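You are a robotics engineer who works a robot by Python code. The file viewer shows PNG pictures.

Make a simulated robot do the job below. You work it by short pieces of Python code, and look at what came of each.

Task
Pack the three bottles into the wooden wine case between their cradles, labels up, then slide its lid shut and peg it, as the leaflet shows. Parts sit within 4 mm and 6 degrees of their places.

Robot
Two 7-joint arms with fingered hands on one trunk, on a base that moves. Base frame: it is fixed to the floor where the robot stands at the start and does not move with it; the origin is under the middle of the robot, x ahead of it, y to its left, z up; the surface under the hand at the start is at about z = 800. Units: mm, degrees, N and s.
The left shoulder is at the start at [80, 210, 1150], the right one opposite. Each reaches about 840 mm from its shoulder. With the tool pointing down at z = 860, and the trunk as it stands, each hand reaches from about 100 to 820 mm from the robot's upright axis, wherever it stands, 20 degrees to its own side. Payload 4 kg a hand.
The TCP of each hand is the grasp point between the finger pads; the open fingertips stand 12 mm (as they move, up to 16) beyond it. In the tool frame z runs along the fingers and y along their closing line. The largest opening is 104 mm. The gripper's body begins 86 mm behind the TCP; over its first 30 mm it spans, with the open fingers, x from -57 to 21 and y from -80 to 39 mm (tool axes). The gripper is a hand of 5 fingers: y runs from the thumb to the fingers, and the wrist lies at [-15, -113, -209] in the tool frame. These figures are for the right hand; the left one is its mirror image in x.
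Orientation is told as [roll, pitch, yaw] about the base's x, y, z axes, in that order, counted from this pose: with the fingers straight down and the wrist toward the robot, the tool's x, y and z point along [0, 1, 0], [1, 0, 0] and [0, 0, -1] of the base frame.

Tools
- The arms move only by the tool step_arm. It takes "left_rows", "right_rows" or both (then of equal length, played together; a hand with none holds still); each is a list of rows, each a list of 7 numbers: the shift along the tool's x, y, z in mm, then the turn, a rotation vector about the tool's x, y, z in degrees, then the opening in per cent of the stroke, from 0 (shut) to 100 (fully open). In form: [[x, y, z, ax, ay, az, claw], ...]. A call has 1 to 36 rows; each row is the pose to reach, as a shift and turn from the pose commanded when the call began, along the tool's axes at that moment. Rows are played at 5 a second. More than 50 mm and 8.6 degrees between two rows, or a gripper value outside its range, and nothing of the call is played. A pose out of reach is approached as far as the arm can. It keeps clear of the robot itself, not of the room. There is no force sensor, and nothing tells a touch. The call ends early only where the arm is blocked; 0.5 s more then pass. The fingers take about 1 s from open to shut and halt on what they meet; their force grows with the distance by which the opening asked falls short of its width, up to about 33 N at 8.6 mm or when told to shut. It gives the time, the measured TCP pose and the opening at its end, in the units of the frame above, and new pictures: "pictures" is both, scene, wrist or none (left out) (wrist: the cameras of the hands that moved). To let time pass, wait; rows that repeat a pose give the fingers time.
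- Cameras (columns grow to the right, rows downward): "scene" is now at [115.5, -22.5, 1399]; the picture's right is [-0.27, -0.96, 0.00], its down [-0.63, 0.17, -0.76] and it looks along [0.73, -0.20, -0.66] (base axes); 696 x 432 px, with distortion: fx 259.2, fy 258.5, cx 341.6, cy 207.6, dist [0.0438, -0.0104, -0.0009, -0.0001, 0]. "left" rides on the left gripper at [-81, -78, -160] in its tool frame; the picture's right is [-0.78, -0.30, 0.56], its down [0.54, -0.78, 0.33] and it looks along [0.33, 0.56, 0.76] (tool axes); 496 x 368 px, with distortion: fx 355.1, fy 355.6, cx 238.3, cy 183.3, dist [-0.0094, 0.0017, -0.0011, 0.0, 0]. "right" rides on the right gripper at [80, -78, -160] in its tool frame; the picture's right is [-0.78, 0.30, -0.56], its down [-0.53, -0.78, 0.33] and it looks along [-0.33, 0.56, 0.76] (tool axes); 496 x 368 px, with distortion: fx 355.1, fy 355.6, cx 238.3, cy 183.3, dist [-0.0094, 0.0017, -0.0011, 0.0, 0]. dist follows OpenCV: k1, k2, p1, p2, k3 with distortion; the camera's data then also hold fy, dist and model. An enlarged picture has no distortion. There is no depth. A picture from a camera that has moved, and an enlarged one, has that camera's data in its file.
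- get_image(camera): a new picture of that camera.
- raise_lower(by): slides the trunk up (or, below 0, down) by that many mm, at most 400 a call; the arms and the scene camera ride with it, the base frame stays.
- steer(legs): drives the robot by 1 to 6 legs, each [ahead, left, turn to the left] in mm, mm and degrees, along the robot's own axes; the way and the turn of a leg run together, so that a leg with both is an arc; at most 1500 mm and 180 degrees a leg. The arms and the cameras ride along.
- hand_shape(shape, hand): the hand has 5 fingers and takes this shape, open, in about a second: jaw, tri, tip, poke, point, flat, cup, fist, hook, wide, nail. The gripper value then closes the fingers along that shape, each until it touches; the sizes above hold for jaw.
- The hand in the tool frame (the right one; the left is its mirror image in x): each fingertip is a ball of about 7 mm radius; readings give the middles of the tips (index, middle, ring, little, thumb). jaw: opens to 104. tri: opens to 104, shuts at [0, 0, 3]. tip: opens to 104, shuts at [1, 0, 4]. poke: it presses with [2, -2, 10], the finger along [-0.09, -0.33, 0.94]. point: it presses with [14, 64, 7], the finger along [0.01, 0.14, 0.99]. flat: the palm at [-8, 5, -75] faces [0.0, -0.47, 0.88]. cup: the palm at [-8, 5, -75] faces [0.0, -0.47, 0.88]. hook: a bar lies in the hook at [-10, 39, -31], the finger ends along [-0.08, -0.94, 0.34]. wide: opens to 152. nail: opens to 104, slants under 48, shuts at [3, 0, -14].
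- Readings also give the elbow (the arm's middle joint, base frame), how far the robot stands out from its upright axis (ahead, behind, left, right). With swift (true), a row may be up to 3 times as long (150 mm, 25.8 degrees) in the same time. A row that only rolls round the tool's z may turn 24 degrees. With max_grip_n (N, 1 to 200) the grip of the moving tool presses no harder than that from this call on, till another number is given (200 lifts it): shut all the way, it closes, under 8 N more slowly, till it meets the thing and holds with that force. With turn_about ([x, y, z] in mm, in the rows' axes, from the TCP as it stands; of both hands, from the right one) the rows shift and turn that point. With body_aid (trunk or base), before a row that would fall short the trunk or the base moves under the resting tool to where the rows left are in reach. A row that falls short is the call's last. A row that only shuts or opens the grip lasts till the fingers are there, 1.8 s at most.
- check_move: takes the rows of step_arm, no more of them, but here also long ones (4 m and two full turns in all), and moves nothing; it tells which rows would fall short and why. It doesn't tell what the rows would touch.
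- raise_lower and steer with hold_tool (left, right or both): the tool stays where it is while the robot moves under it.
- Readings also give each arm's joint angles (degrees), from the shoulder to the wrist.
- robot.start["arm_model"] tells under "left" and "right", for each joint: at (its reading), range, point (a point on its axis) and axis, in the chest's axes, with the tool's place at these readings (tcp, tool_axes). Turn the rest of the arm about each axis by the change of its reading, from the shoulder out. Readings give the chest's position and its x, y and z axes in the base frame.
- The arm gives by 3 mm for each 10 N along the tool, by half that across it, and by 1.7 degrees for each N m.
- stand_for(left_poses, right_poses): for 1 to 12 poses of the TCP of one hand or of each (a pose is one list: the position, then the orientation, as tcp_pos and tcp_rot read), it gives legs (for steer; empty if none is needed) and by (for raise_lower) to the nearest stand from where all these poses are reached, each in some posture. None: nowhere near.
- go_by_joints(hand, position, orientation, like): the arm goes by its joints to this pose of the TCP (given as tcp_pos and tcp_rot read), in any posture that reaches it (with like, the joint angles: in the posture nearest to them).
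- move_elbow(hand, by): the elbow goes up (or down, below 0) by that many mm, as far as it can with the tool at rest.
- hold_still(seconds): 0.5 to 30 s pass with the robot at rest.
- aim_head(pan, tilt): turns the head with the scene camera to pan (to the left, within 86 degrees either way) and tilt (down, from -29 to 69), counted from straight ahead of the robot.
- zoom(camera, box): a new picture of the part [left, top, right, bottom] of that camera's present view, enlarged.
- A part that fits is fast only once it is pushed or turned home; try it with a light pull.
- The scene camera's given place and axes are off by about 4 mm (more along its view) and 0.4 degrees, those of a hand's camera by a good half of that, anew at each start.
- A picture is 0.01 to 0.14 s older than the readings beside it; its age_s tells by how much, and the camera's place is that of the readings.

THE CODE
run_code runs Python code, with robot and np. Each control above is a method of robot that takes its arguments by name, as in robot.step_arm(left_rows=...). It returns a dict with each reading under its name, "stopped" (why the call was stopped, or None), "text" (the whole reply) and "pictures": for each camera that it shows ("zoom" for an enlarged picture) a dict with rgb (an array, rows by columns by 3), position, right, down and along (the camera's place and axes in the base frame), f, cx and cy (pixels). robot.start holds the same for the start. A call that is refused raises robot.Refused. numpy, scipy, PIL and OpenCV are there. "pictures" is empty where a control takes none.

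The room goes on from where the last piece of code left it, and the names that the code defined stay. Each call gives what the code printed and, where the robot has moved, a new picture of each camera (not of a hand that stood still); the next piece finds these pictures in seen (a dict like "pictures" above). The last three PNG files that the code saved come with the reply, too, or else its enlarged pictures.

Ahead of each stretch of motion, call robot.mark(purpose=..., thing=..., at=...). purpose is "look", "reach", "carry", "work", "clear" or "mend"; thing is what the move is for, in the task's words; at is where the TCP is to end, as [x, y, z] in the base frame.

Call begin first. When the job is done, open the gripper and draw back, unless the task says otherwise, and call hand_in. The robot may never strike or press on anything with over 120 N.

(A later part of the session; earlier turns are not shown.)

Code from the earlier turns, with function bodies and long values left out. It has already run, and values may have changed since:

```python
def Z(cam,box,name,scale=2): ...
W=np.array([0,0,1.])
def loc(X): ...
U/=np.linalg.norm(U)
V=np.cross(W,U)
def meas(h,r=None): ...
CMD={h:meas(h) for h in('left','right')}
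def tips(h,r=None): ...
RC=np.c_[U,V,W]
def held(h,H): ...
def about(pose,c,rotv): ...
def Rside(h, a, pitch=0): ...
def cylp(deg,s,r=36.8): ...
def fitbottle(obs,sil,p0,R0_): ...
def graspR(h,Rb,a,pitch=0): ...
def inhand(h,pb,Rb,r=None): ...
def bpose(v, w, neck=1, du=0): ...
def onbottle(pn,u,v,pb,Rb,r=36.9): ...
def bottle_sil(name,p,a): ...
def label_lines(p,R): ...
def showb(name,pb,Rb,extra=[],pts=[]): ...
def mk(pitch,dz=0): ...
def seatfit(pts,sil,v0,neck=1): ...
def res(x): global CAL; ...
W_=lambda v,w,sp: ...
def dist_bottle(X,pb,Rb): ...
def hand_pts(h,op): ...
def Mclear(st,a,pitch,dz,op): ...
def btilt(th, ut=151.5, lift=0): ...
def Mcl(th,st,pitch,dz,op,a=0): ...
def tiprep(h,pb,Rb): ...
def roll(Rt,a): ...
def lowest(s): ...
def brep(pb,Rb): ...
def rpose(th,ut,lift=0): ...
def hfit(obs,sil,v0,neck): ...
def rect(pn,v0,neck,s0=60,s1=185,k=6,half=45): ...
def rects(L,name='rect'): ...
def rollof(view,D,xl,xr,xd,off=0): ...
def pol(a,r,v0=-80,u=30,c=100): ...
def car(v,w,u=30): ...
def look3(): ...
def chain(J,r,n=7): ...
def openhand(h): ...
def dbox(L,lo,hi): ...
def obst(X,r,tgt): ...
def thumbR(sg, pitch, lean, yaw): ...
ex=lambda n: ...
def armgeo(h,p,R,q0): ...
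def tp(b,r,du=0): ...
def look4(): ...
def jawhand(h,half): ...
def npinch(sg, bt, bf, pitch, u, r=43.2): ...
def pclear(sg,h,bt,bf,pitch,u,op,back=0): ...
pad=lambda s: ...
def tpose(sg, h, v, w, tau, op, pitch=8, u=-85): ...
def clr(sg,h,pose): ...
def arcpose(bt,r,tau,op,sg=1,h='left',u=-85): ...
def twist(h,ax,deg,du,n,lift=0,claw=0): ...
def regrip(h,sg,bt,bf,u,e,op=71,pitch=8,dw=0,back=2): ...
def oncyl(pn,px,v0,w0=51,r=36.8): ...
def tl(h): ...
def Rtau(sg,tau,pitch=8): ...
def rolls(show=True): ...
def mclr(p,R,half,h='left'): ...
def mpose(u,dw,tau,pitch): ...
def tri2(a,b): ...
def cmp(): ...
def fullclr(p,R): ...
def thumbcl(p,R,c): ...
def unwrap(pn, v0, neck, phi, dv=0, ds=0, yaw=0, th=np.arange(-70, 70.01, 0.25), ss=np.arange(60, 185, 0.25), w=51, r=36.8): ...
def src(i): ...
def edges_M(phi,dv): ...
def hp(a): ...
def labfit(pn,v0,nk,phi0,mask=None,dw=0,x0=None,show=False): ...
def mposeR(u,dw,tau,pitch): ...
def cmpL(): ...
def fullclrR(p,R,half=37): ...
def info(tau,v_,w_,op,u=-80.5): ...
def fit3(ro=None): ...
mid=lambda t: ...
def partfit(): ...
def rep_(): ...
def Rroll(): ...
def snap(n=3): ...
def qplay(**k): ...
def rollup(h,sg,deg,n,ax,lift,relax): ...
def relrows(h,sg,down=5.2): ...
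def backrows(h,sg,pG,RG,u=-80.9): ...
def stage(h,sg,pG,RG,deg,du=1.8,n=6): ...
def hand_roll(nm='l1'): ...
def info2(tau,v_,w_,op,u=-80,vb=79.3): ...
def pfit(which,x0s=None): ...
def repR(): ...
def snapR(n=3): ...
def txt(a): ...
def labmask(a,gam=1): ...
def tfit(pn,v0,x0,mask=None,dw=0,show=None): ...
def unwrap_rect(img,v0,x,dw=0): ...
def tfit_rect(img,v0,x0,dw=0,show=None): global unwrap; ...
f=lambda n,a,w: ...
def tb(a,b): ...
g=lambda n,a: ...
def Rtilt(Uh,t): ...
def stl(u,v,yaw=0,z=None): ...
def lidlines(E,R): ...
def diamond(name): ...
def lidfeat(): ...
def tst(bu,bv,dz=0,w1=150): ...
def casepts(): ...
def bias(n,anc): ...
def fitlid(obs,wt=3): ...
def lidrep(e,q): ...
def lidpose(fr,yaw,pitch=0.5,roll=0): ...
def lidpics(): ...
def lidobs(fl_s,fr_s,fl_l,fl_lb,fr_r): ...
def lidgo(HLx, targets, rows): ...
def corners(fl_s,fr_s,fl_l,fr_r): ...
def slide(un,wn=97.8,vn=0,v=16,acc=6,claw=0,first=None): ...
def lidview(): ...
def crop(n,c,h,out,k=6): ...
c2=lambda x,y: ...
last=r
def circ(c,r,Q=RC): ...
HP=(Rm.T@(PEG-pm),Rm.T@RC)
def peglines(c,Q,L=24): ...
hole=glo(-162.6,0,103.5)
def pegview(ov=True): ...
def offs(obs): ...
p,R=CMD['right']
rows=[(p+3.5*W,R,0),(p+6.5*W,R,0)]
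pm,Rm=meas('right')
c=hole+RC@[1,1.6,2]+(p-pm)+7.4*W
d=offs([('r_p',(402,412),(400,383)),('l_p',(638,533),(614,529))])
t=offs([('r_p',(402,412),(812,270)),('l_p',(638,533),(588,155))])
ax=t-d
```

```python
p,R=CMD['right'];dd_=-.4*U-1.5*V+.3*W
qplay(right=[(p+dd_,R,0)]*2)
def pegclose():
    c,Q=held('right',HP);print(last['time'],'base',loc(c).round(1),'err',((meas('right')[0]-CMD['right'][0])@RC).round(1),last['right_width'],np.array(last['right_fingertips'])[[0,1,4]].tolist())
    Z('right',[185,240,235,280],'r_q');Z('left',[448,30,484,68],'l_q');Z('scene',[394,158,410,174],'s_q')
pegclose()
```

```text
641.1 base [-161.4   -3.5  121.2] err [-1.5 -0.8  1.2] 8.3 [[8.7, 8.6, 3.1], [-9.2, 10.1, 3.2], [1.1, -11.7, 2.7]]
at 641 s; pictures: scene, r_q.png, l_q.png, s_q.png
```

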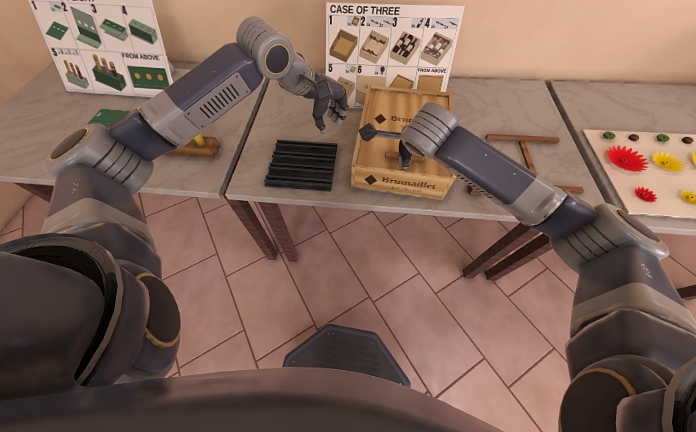

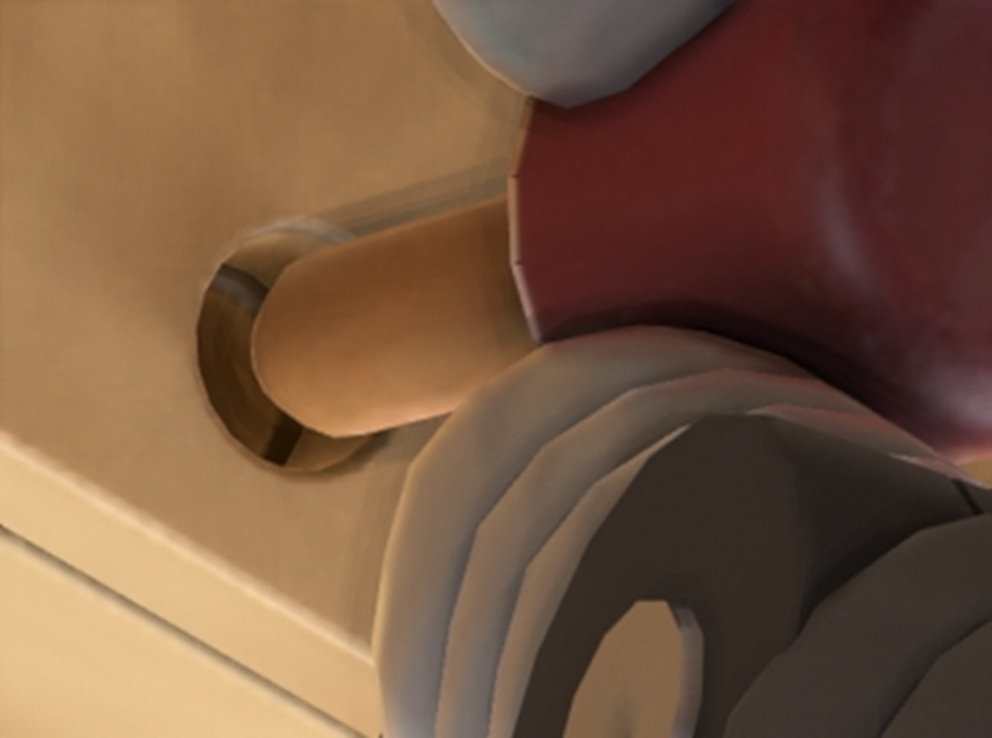

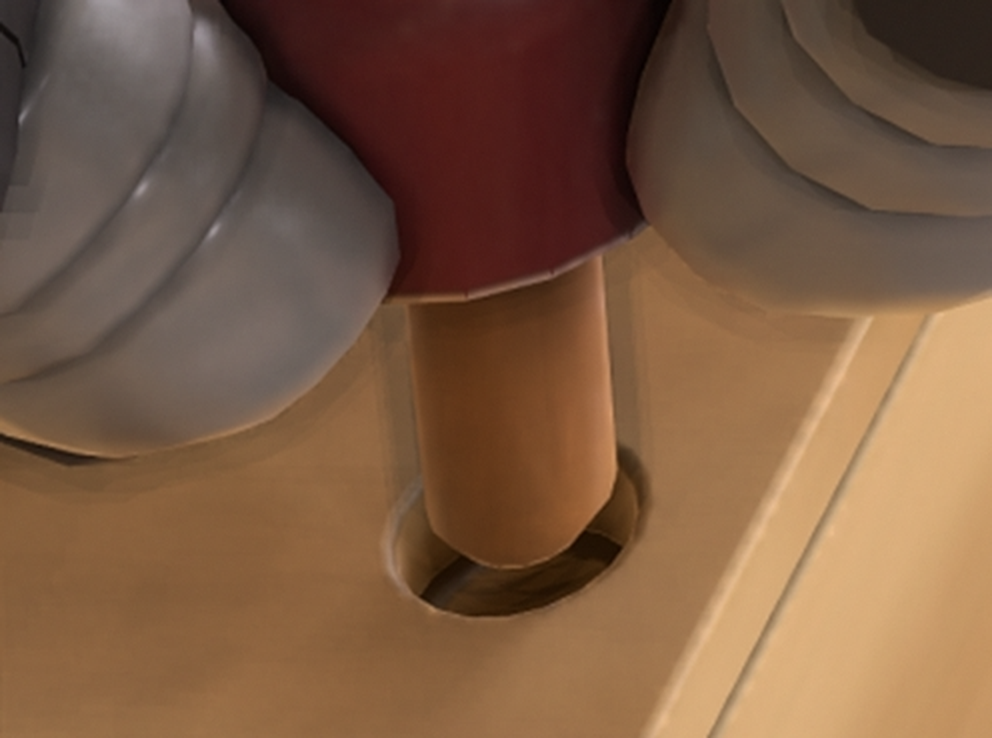

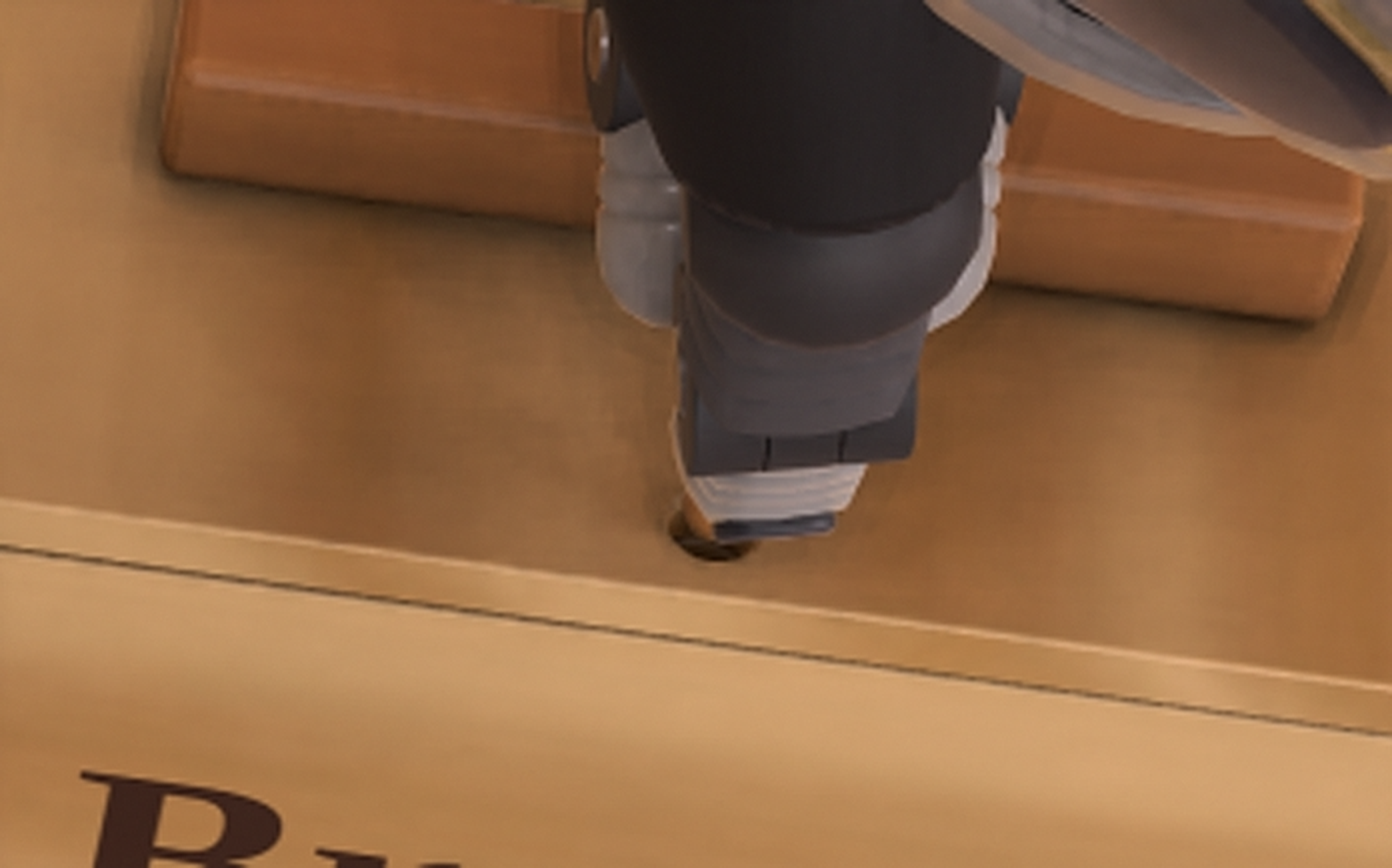

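```python
robot.mark(purpose='work',thing='peg: push it through the lid into the case wall',at=list(map(float,hole+11*W)))
p,R=CMD['right']
qplay(right=[(p-h*W,R,0) for h in (1.5,3,4.2)]);pegclose()
```

```text
642.1 base [-161.2   -2.6  116.8] err [-1.3  0.   1. ] 8.1 [[8.0, 9.7, 3.3], [-9.2, 10.1, 3.2], [1.3, -11.3, 3.3]]
at 642 s; pictures: scene, right, r_q.png, l_q.png, s_q.png
```

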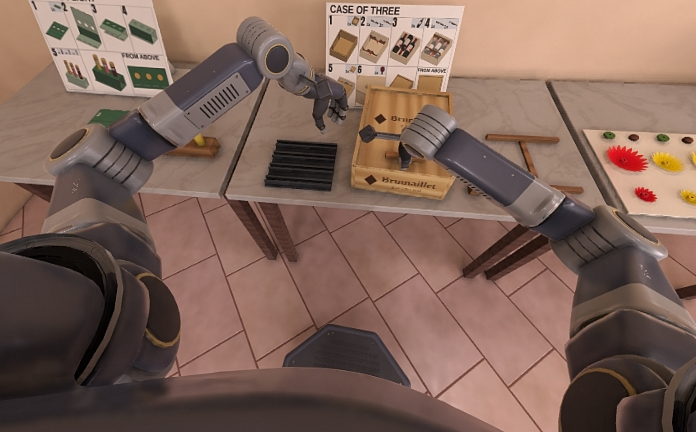

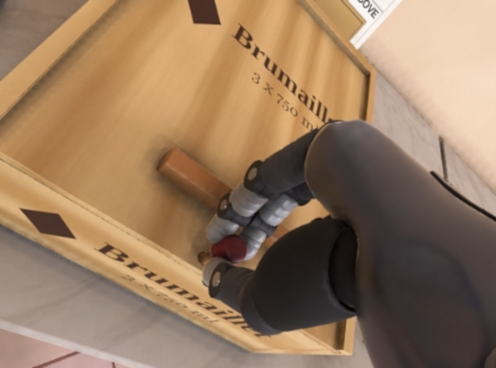

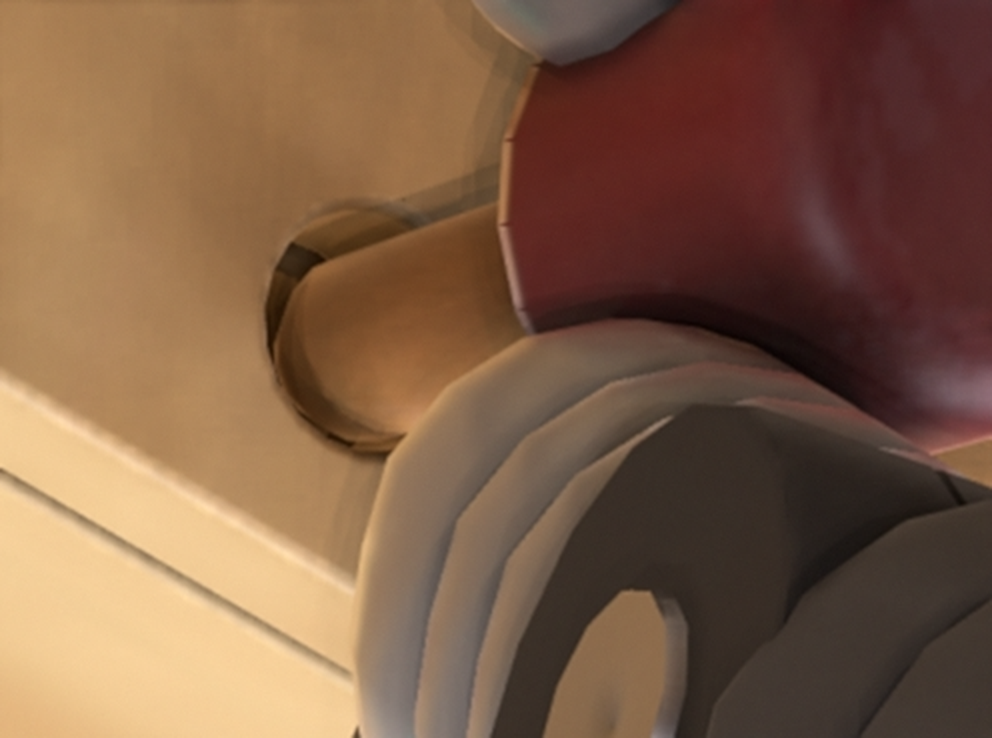

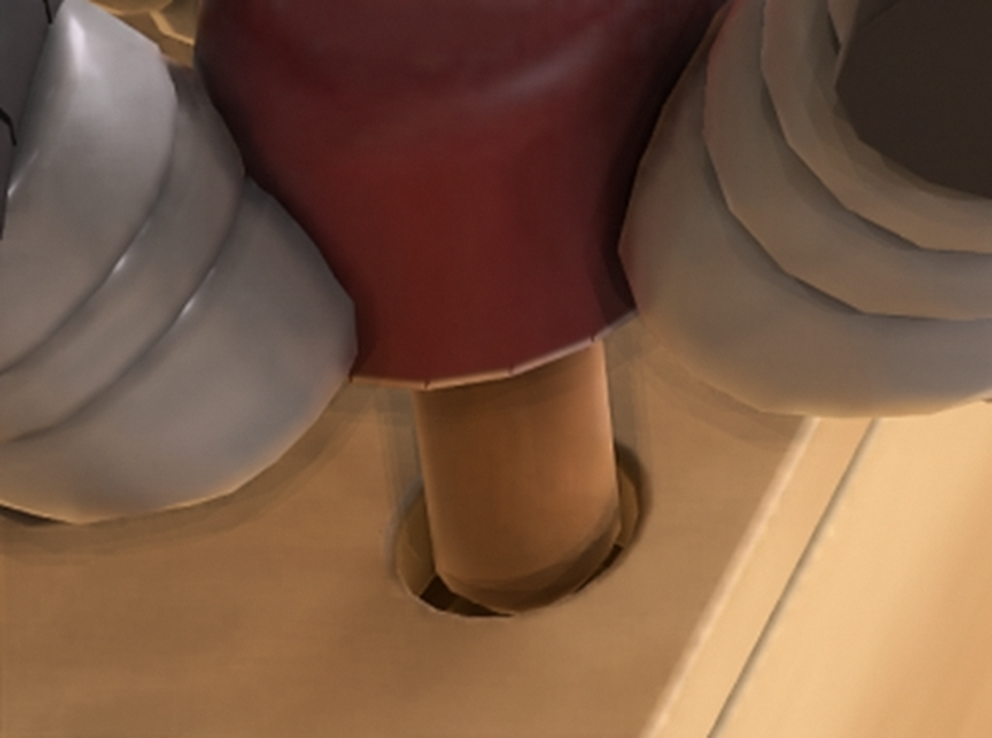

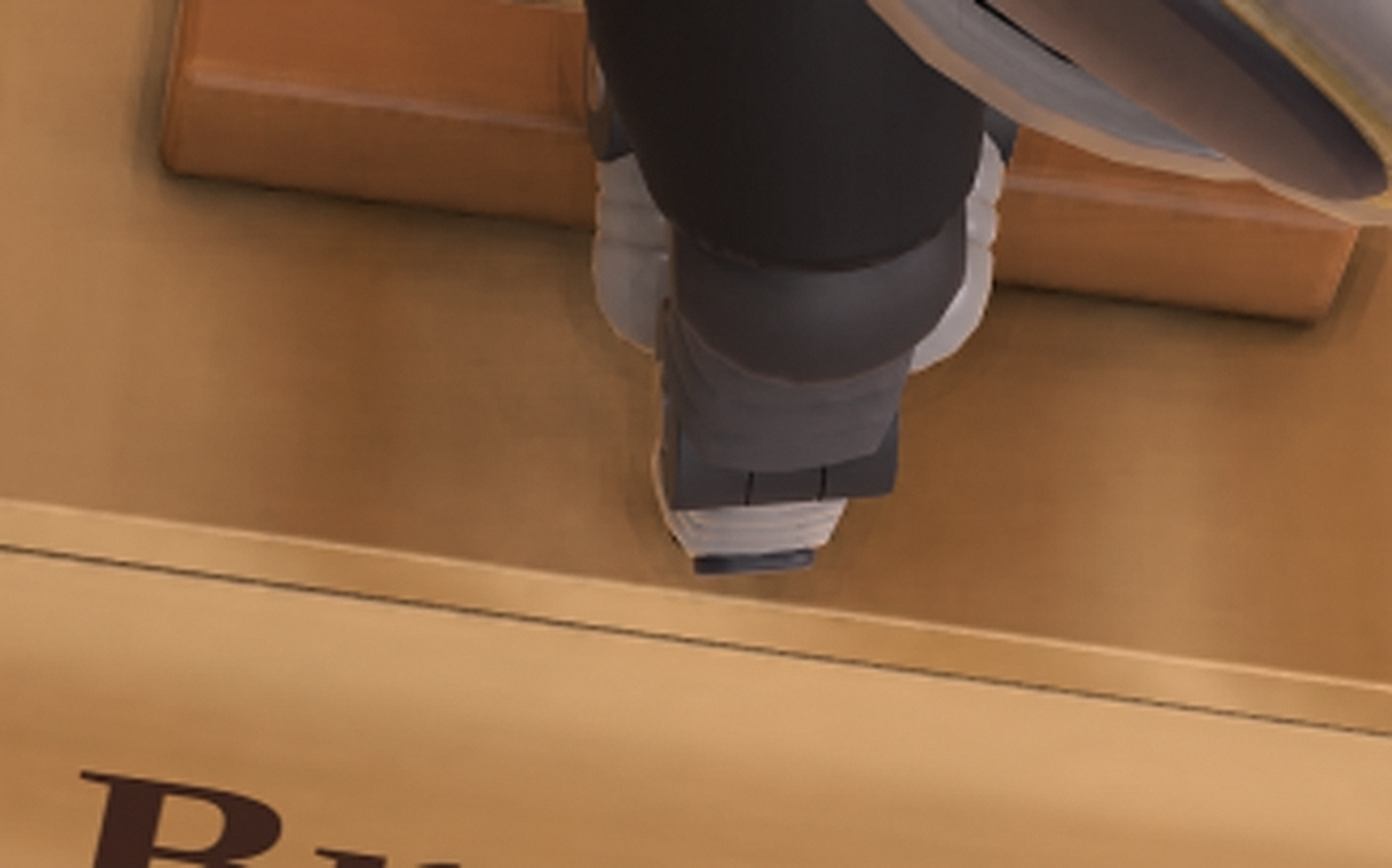

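```python
p,R=CMD['right']
qplay(right=[(p-h*W,R,0) for h in (2,4,6)]);pegclose()
```

```text
643.2 base [-160.5   -3.5  111.1] err [-0.7 -0.8  1.3] 9.2 [[9.9, 8.7, 3.1], [-9.2, 10.1, 3.2], [1.1, -10.8, 1.3]]
at 643 s; pictures: scene, right, r_q.png, l_q.png, s_q.png
```

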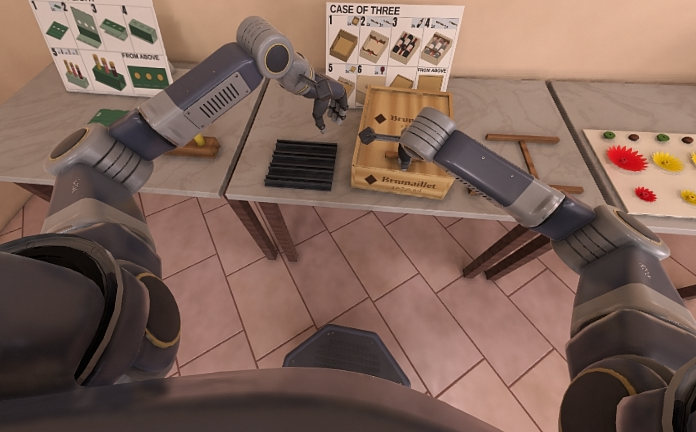

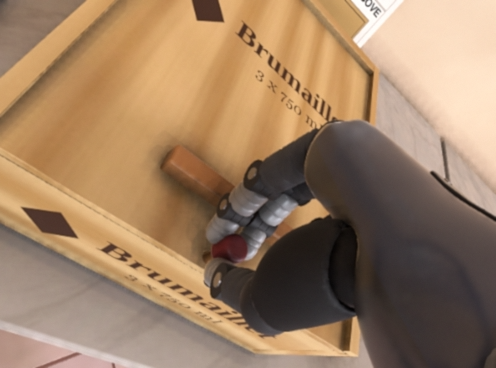

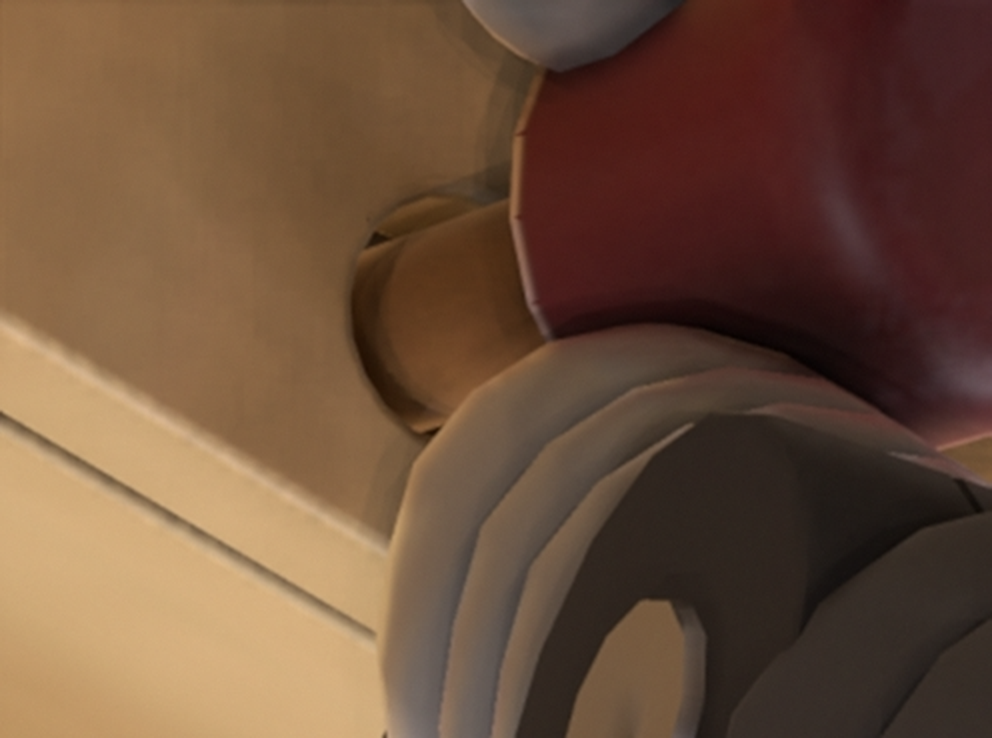

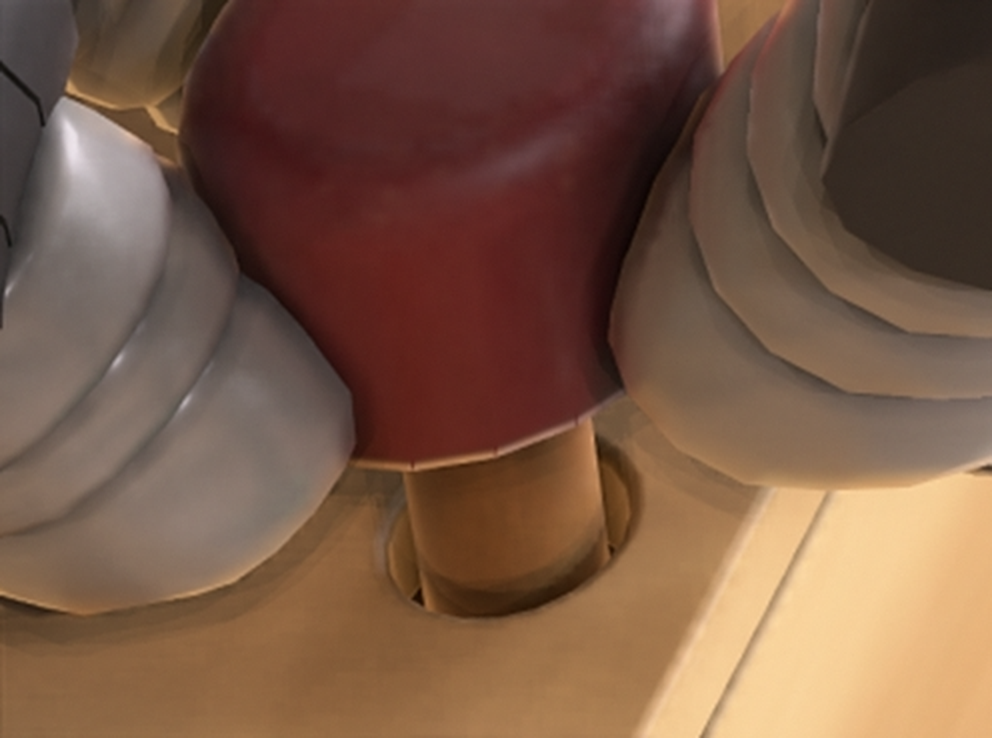

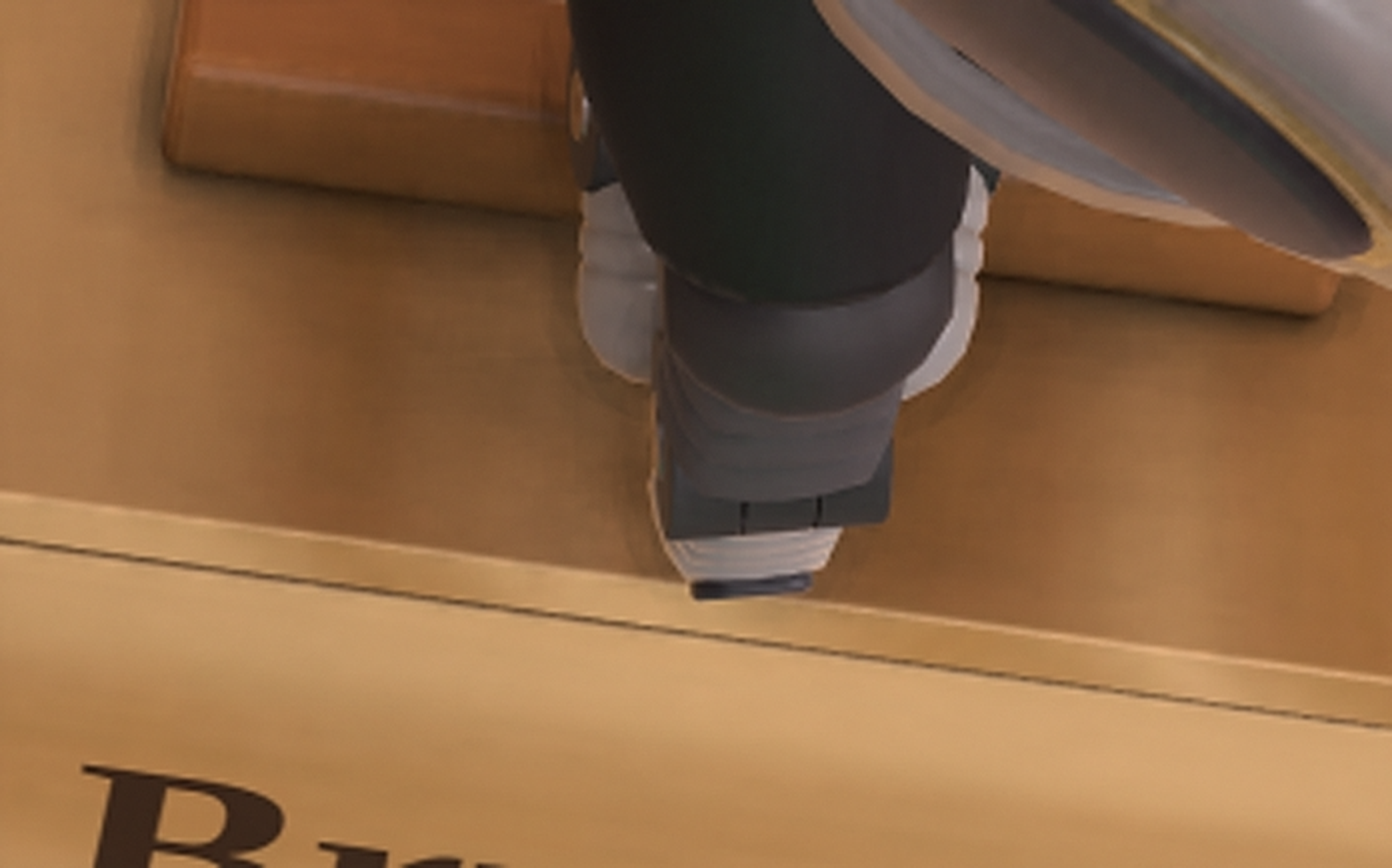

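```python
print([((x-hole)@RC).round(1).tolist() for x in tips('right')])
p,R=CMD['right']
qplay(right=[(p-h*W,R,0) for h in (2.5,5.2,7.2)]);pegclose()
print([((x-hole)@RC).round(1).tolist() for x in tips('right')])
```

```text
[[9.1, 7.1, 15.6], [10.4, -12.0, 16.8], [-6.4, -23.7, 84.9], [-6.8, -34.7, 91.1], [-10.5, -1.6, 17.2]]
644.1 base [-159.3   -2.4  107. ] err [0.6 0.3 4.4] 8.4 [[9.9, 8.7, 3.1], [-9.2, 10.1, 3.2], [0.5, -11.4, 2.4]]
[[10.3, 8.2, 11.5], [11.7, -10.9, 12.6], [-4.9, -22.7, 80.7], [-5.3, -33.7, 87.0], [-9.8, -1.1, 12.1]]
at 644 s; pictures: scene, right, r_q.png, l_q.png, s_q.png
```

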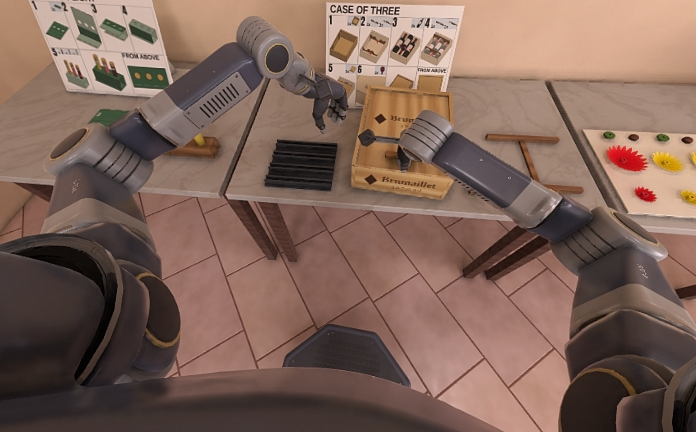

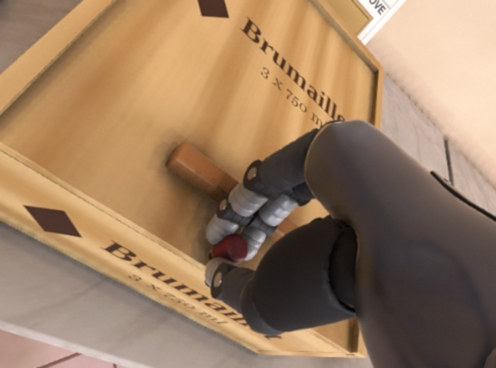

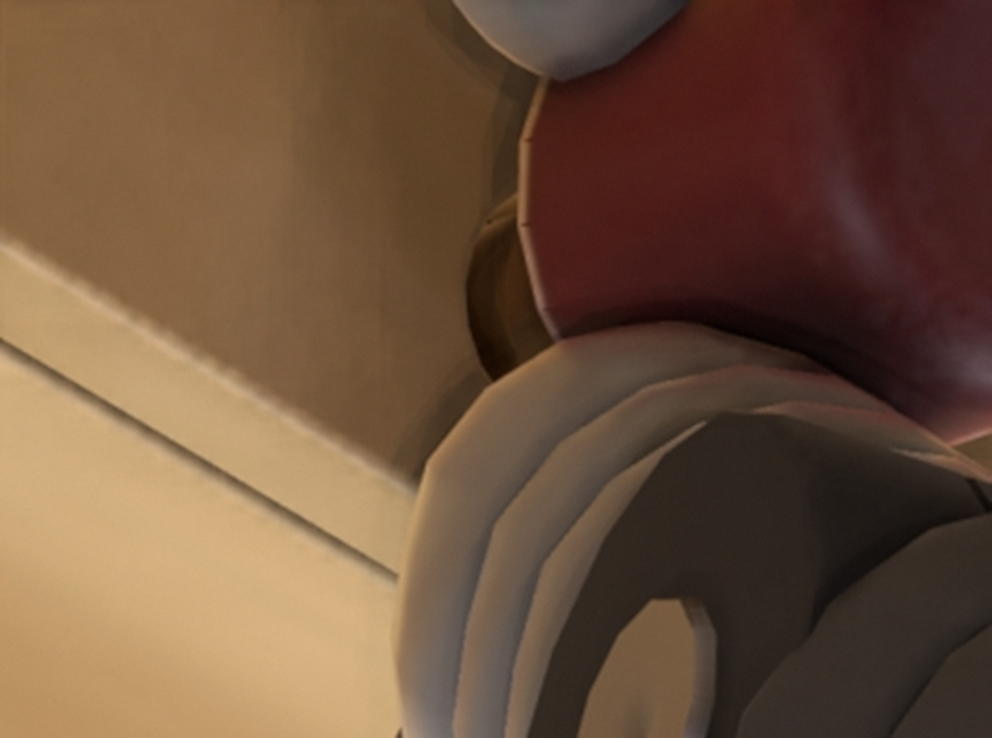

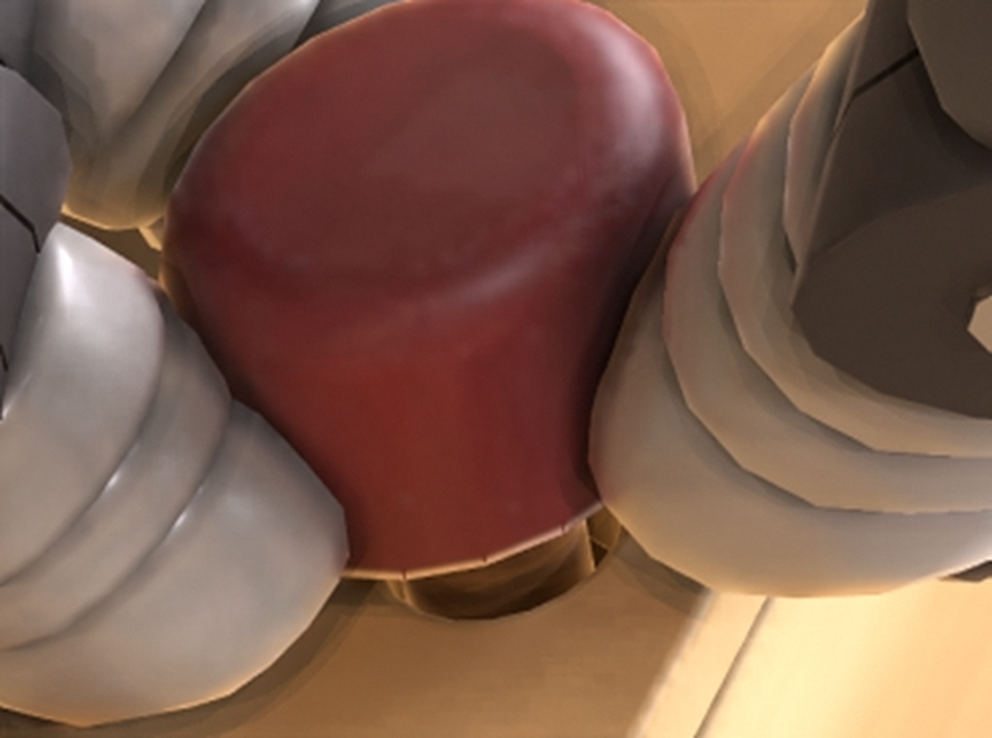

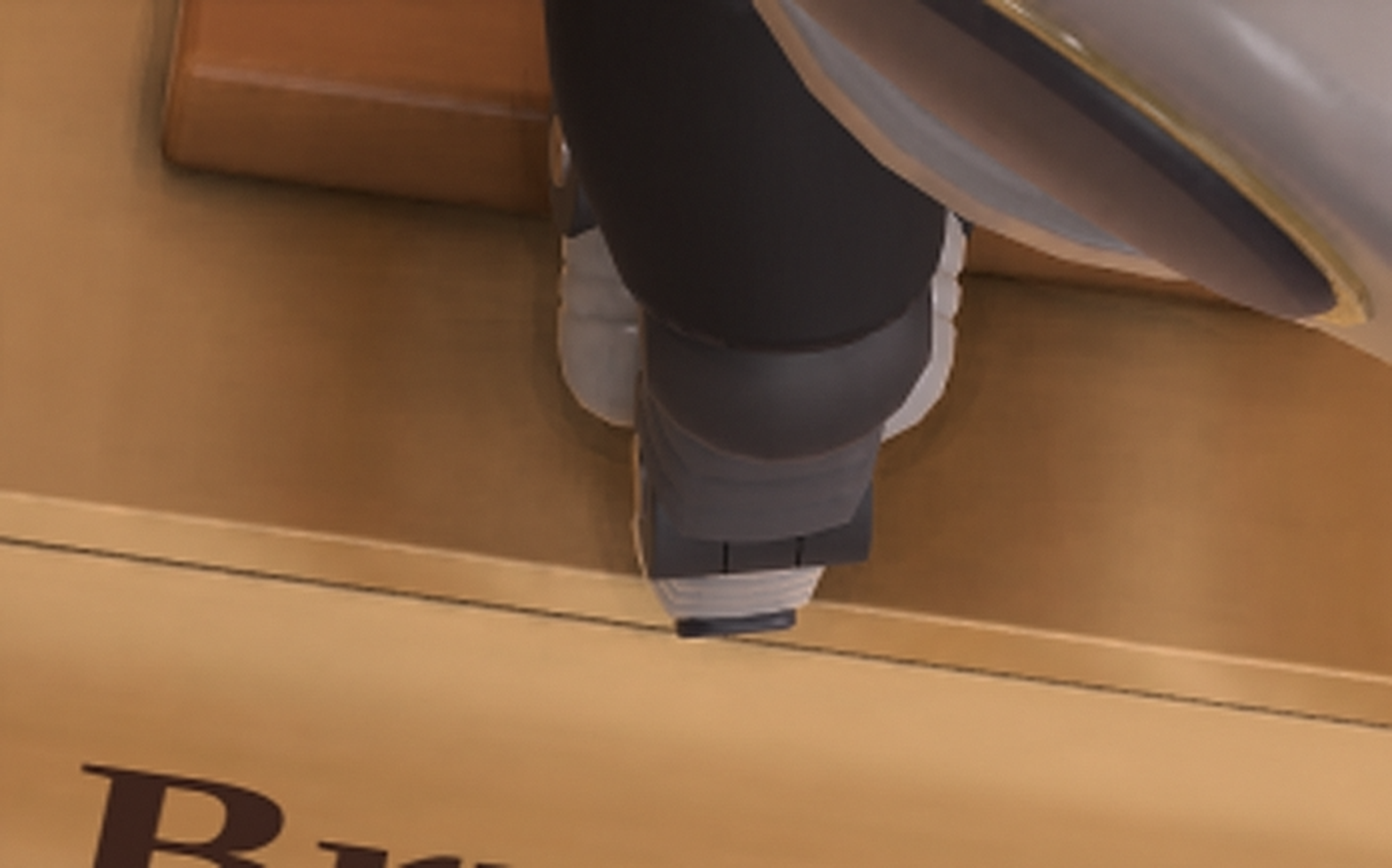

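```python
p,R=CMD['right']
qplay(right=[(p+2.5*W-.8*U,R,0),(p+3.5*W-1.5*U,R,21)]);pegclose()
print([((x-hole)@RC).round(1).tolist() for x in tips('right')])
```

```text
645.0 base [-161.1   -3.2  109. ] err [ 0.3 -0.5  2.9] 14.1 [[8.9, 13.0, 3.4], [-9.0, 12.6, 3.2], [0.3, -13.9, 3.0]]
[[12.9, 6.3, 13.4], [12.4, -11.5, 14.7], [-6.6, -23.5, 82.8], [-7.0, -34.6, 89.0], [-14.1, -2.2, 13.5]]
at 645 s; pictures: scene, right, r_q.png, l_q.png, s_q.png
```

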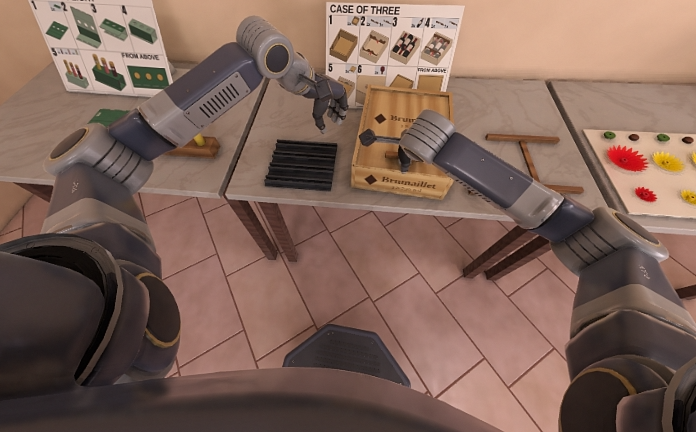

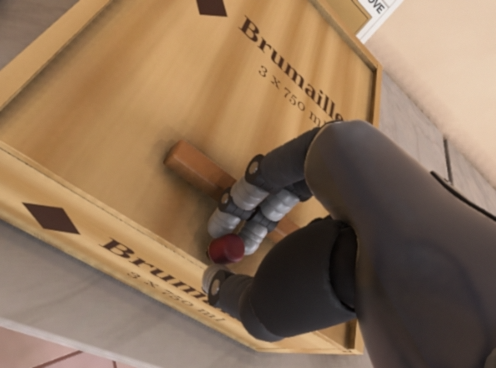

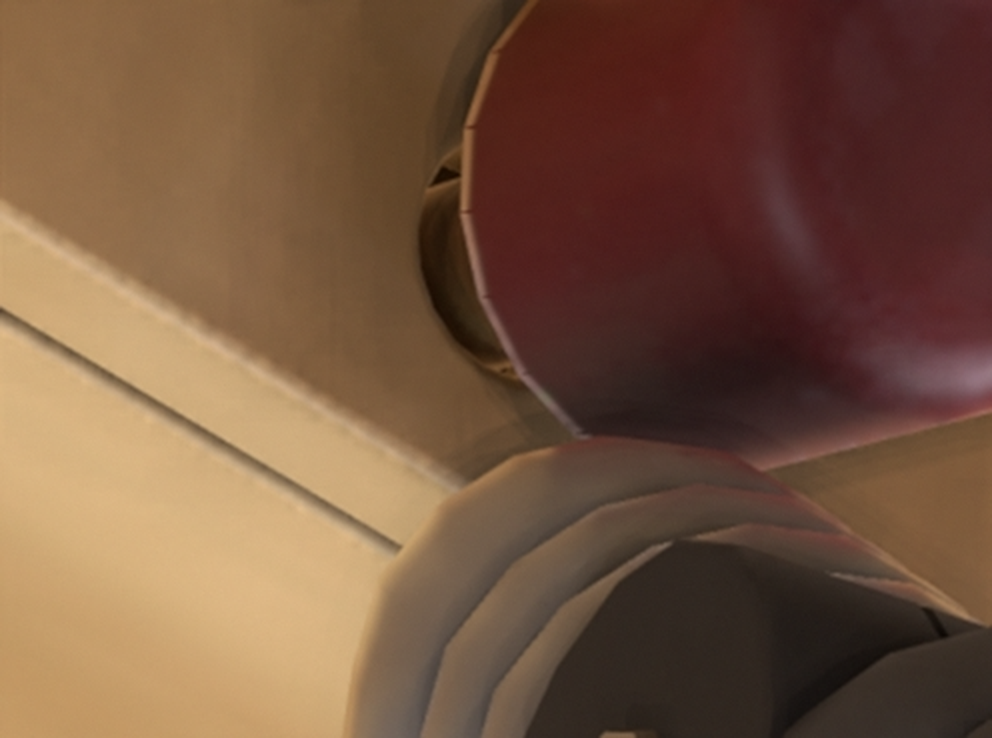

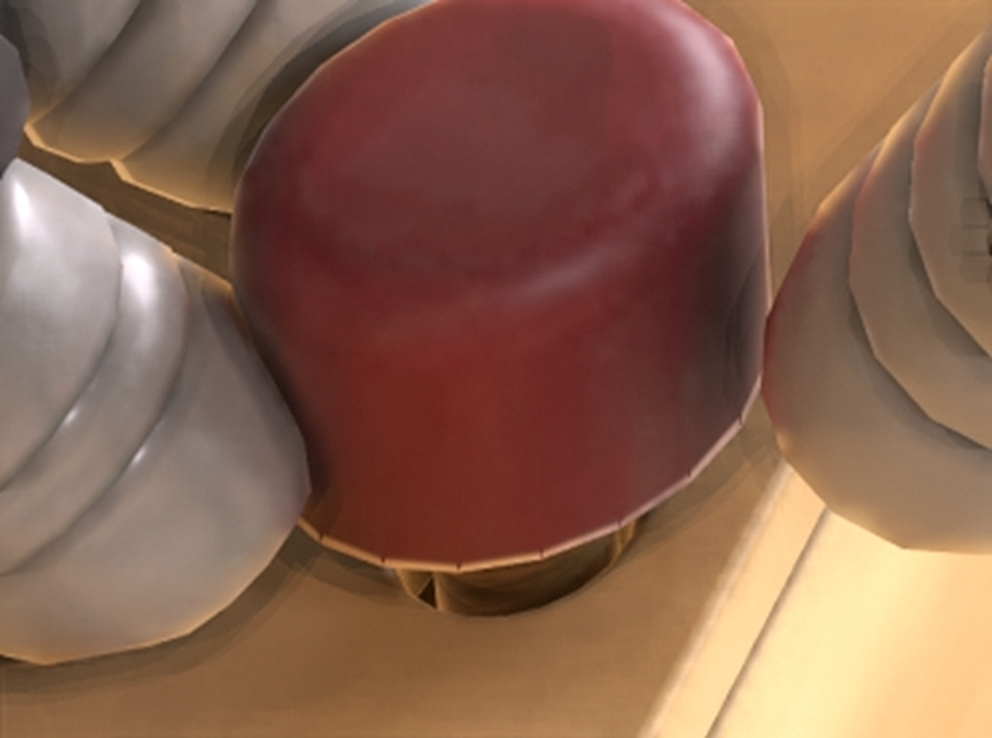

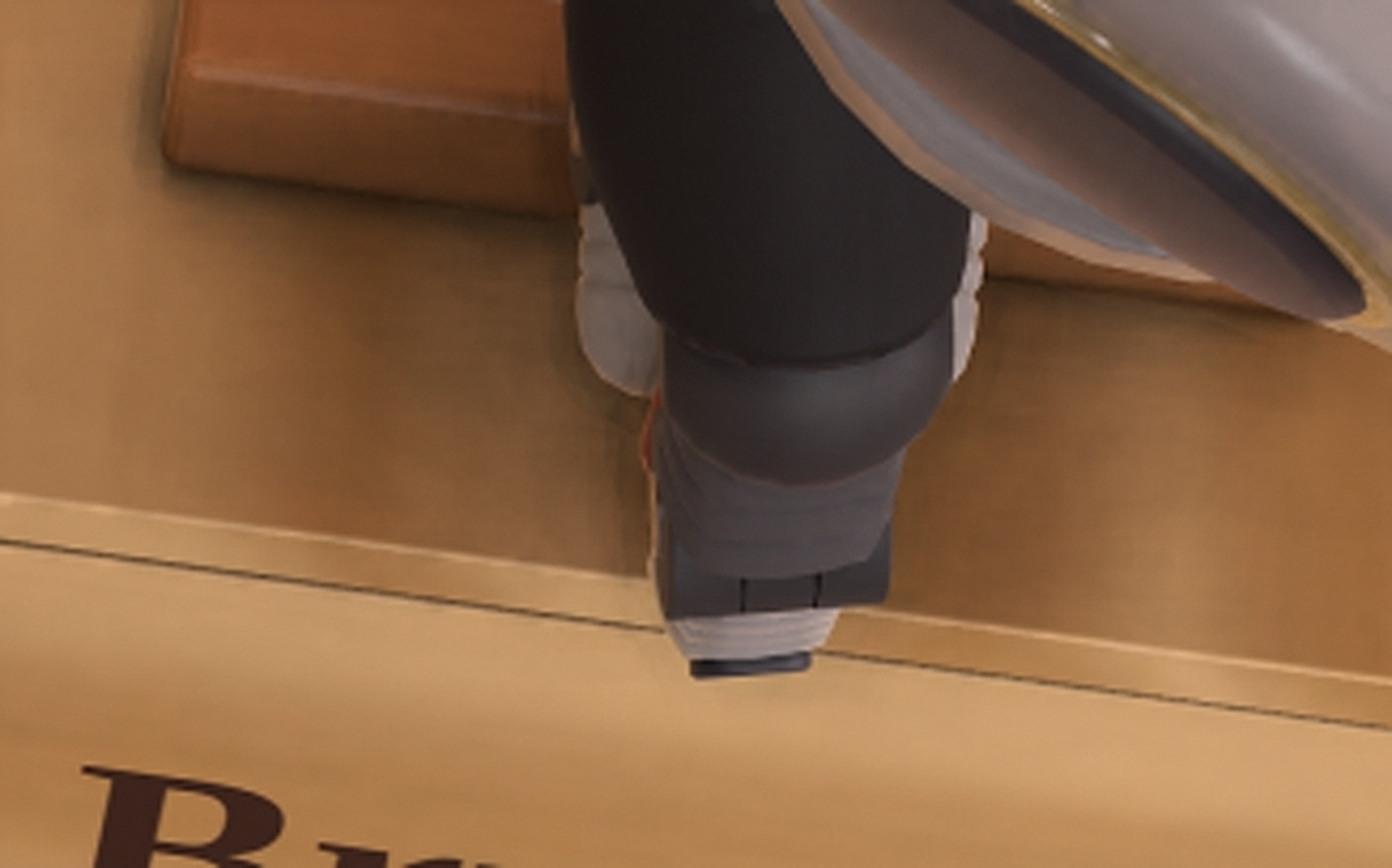

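```python
p,R=CMD['right']
robot.mark(purpose='clear',thing='peg',at=list(map(float,p+36*W)))
qplay(right=[(p+1*W,R,27),(p+3*W,R,28),(p+10*W,R,28),(p+22*W,R,28),(p+32*W,R,28),(p+36*W,R,28)],max_grip_n=200);pegclose()
print([((x-hole)@RC).round(1).tolist() for x in tips('right')])
Z('right',[150,230,230,300],'r_q')
```

```text
646.6 base [-162.9   -3.6  141.7] err [-1.5 -1.  -0.4] 30.6 [[10.3, 20.9, 3.3], [-9.5, 22.7, 4.0], [-0.5, -22.5, 2.9]]
[[18.9, 7.3, 46.3], [20.7, -12.5, 46.9], [-10.5, -24.4, 106.5], [-12.2, -34.8, 113.5], [-24.5, -3.4, 46.0]]
at 647 s; pictures: scene, right, l_q.png, s_q.png, r_q.png
```

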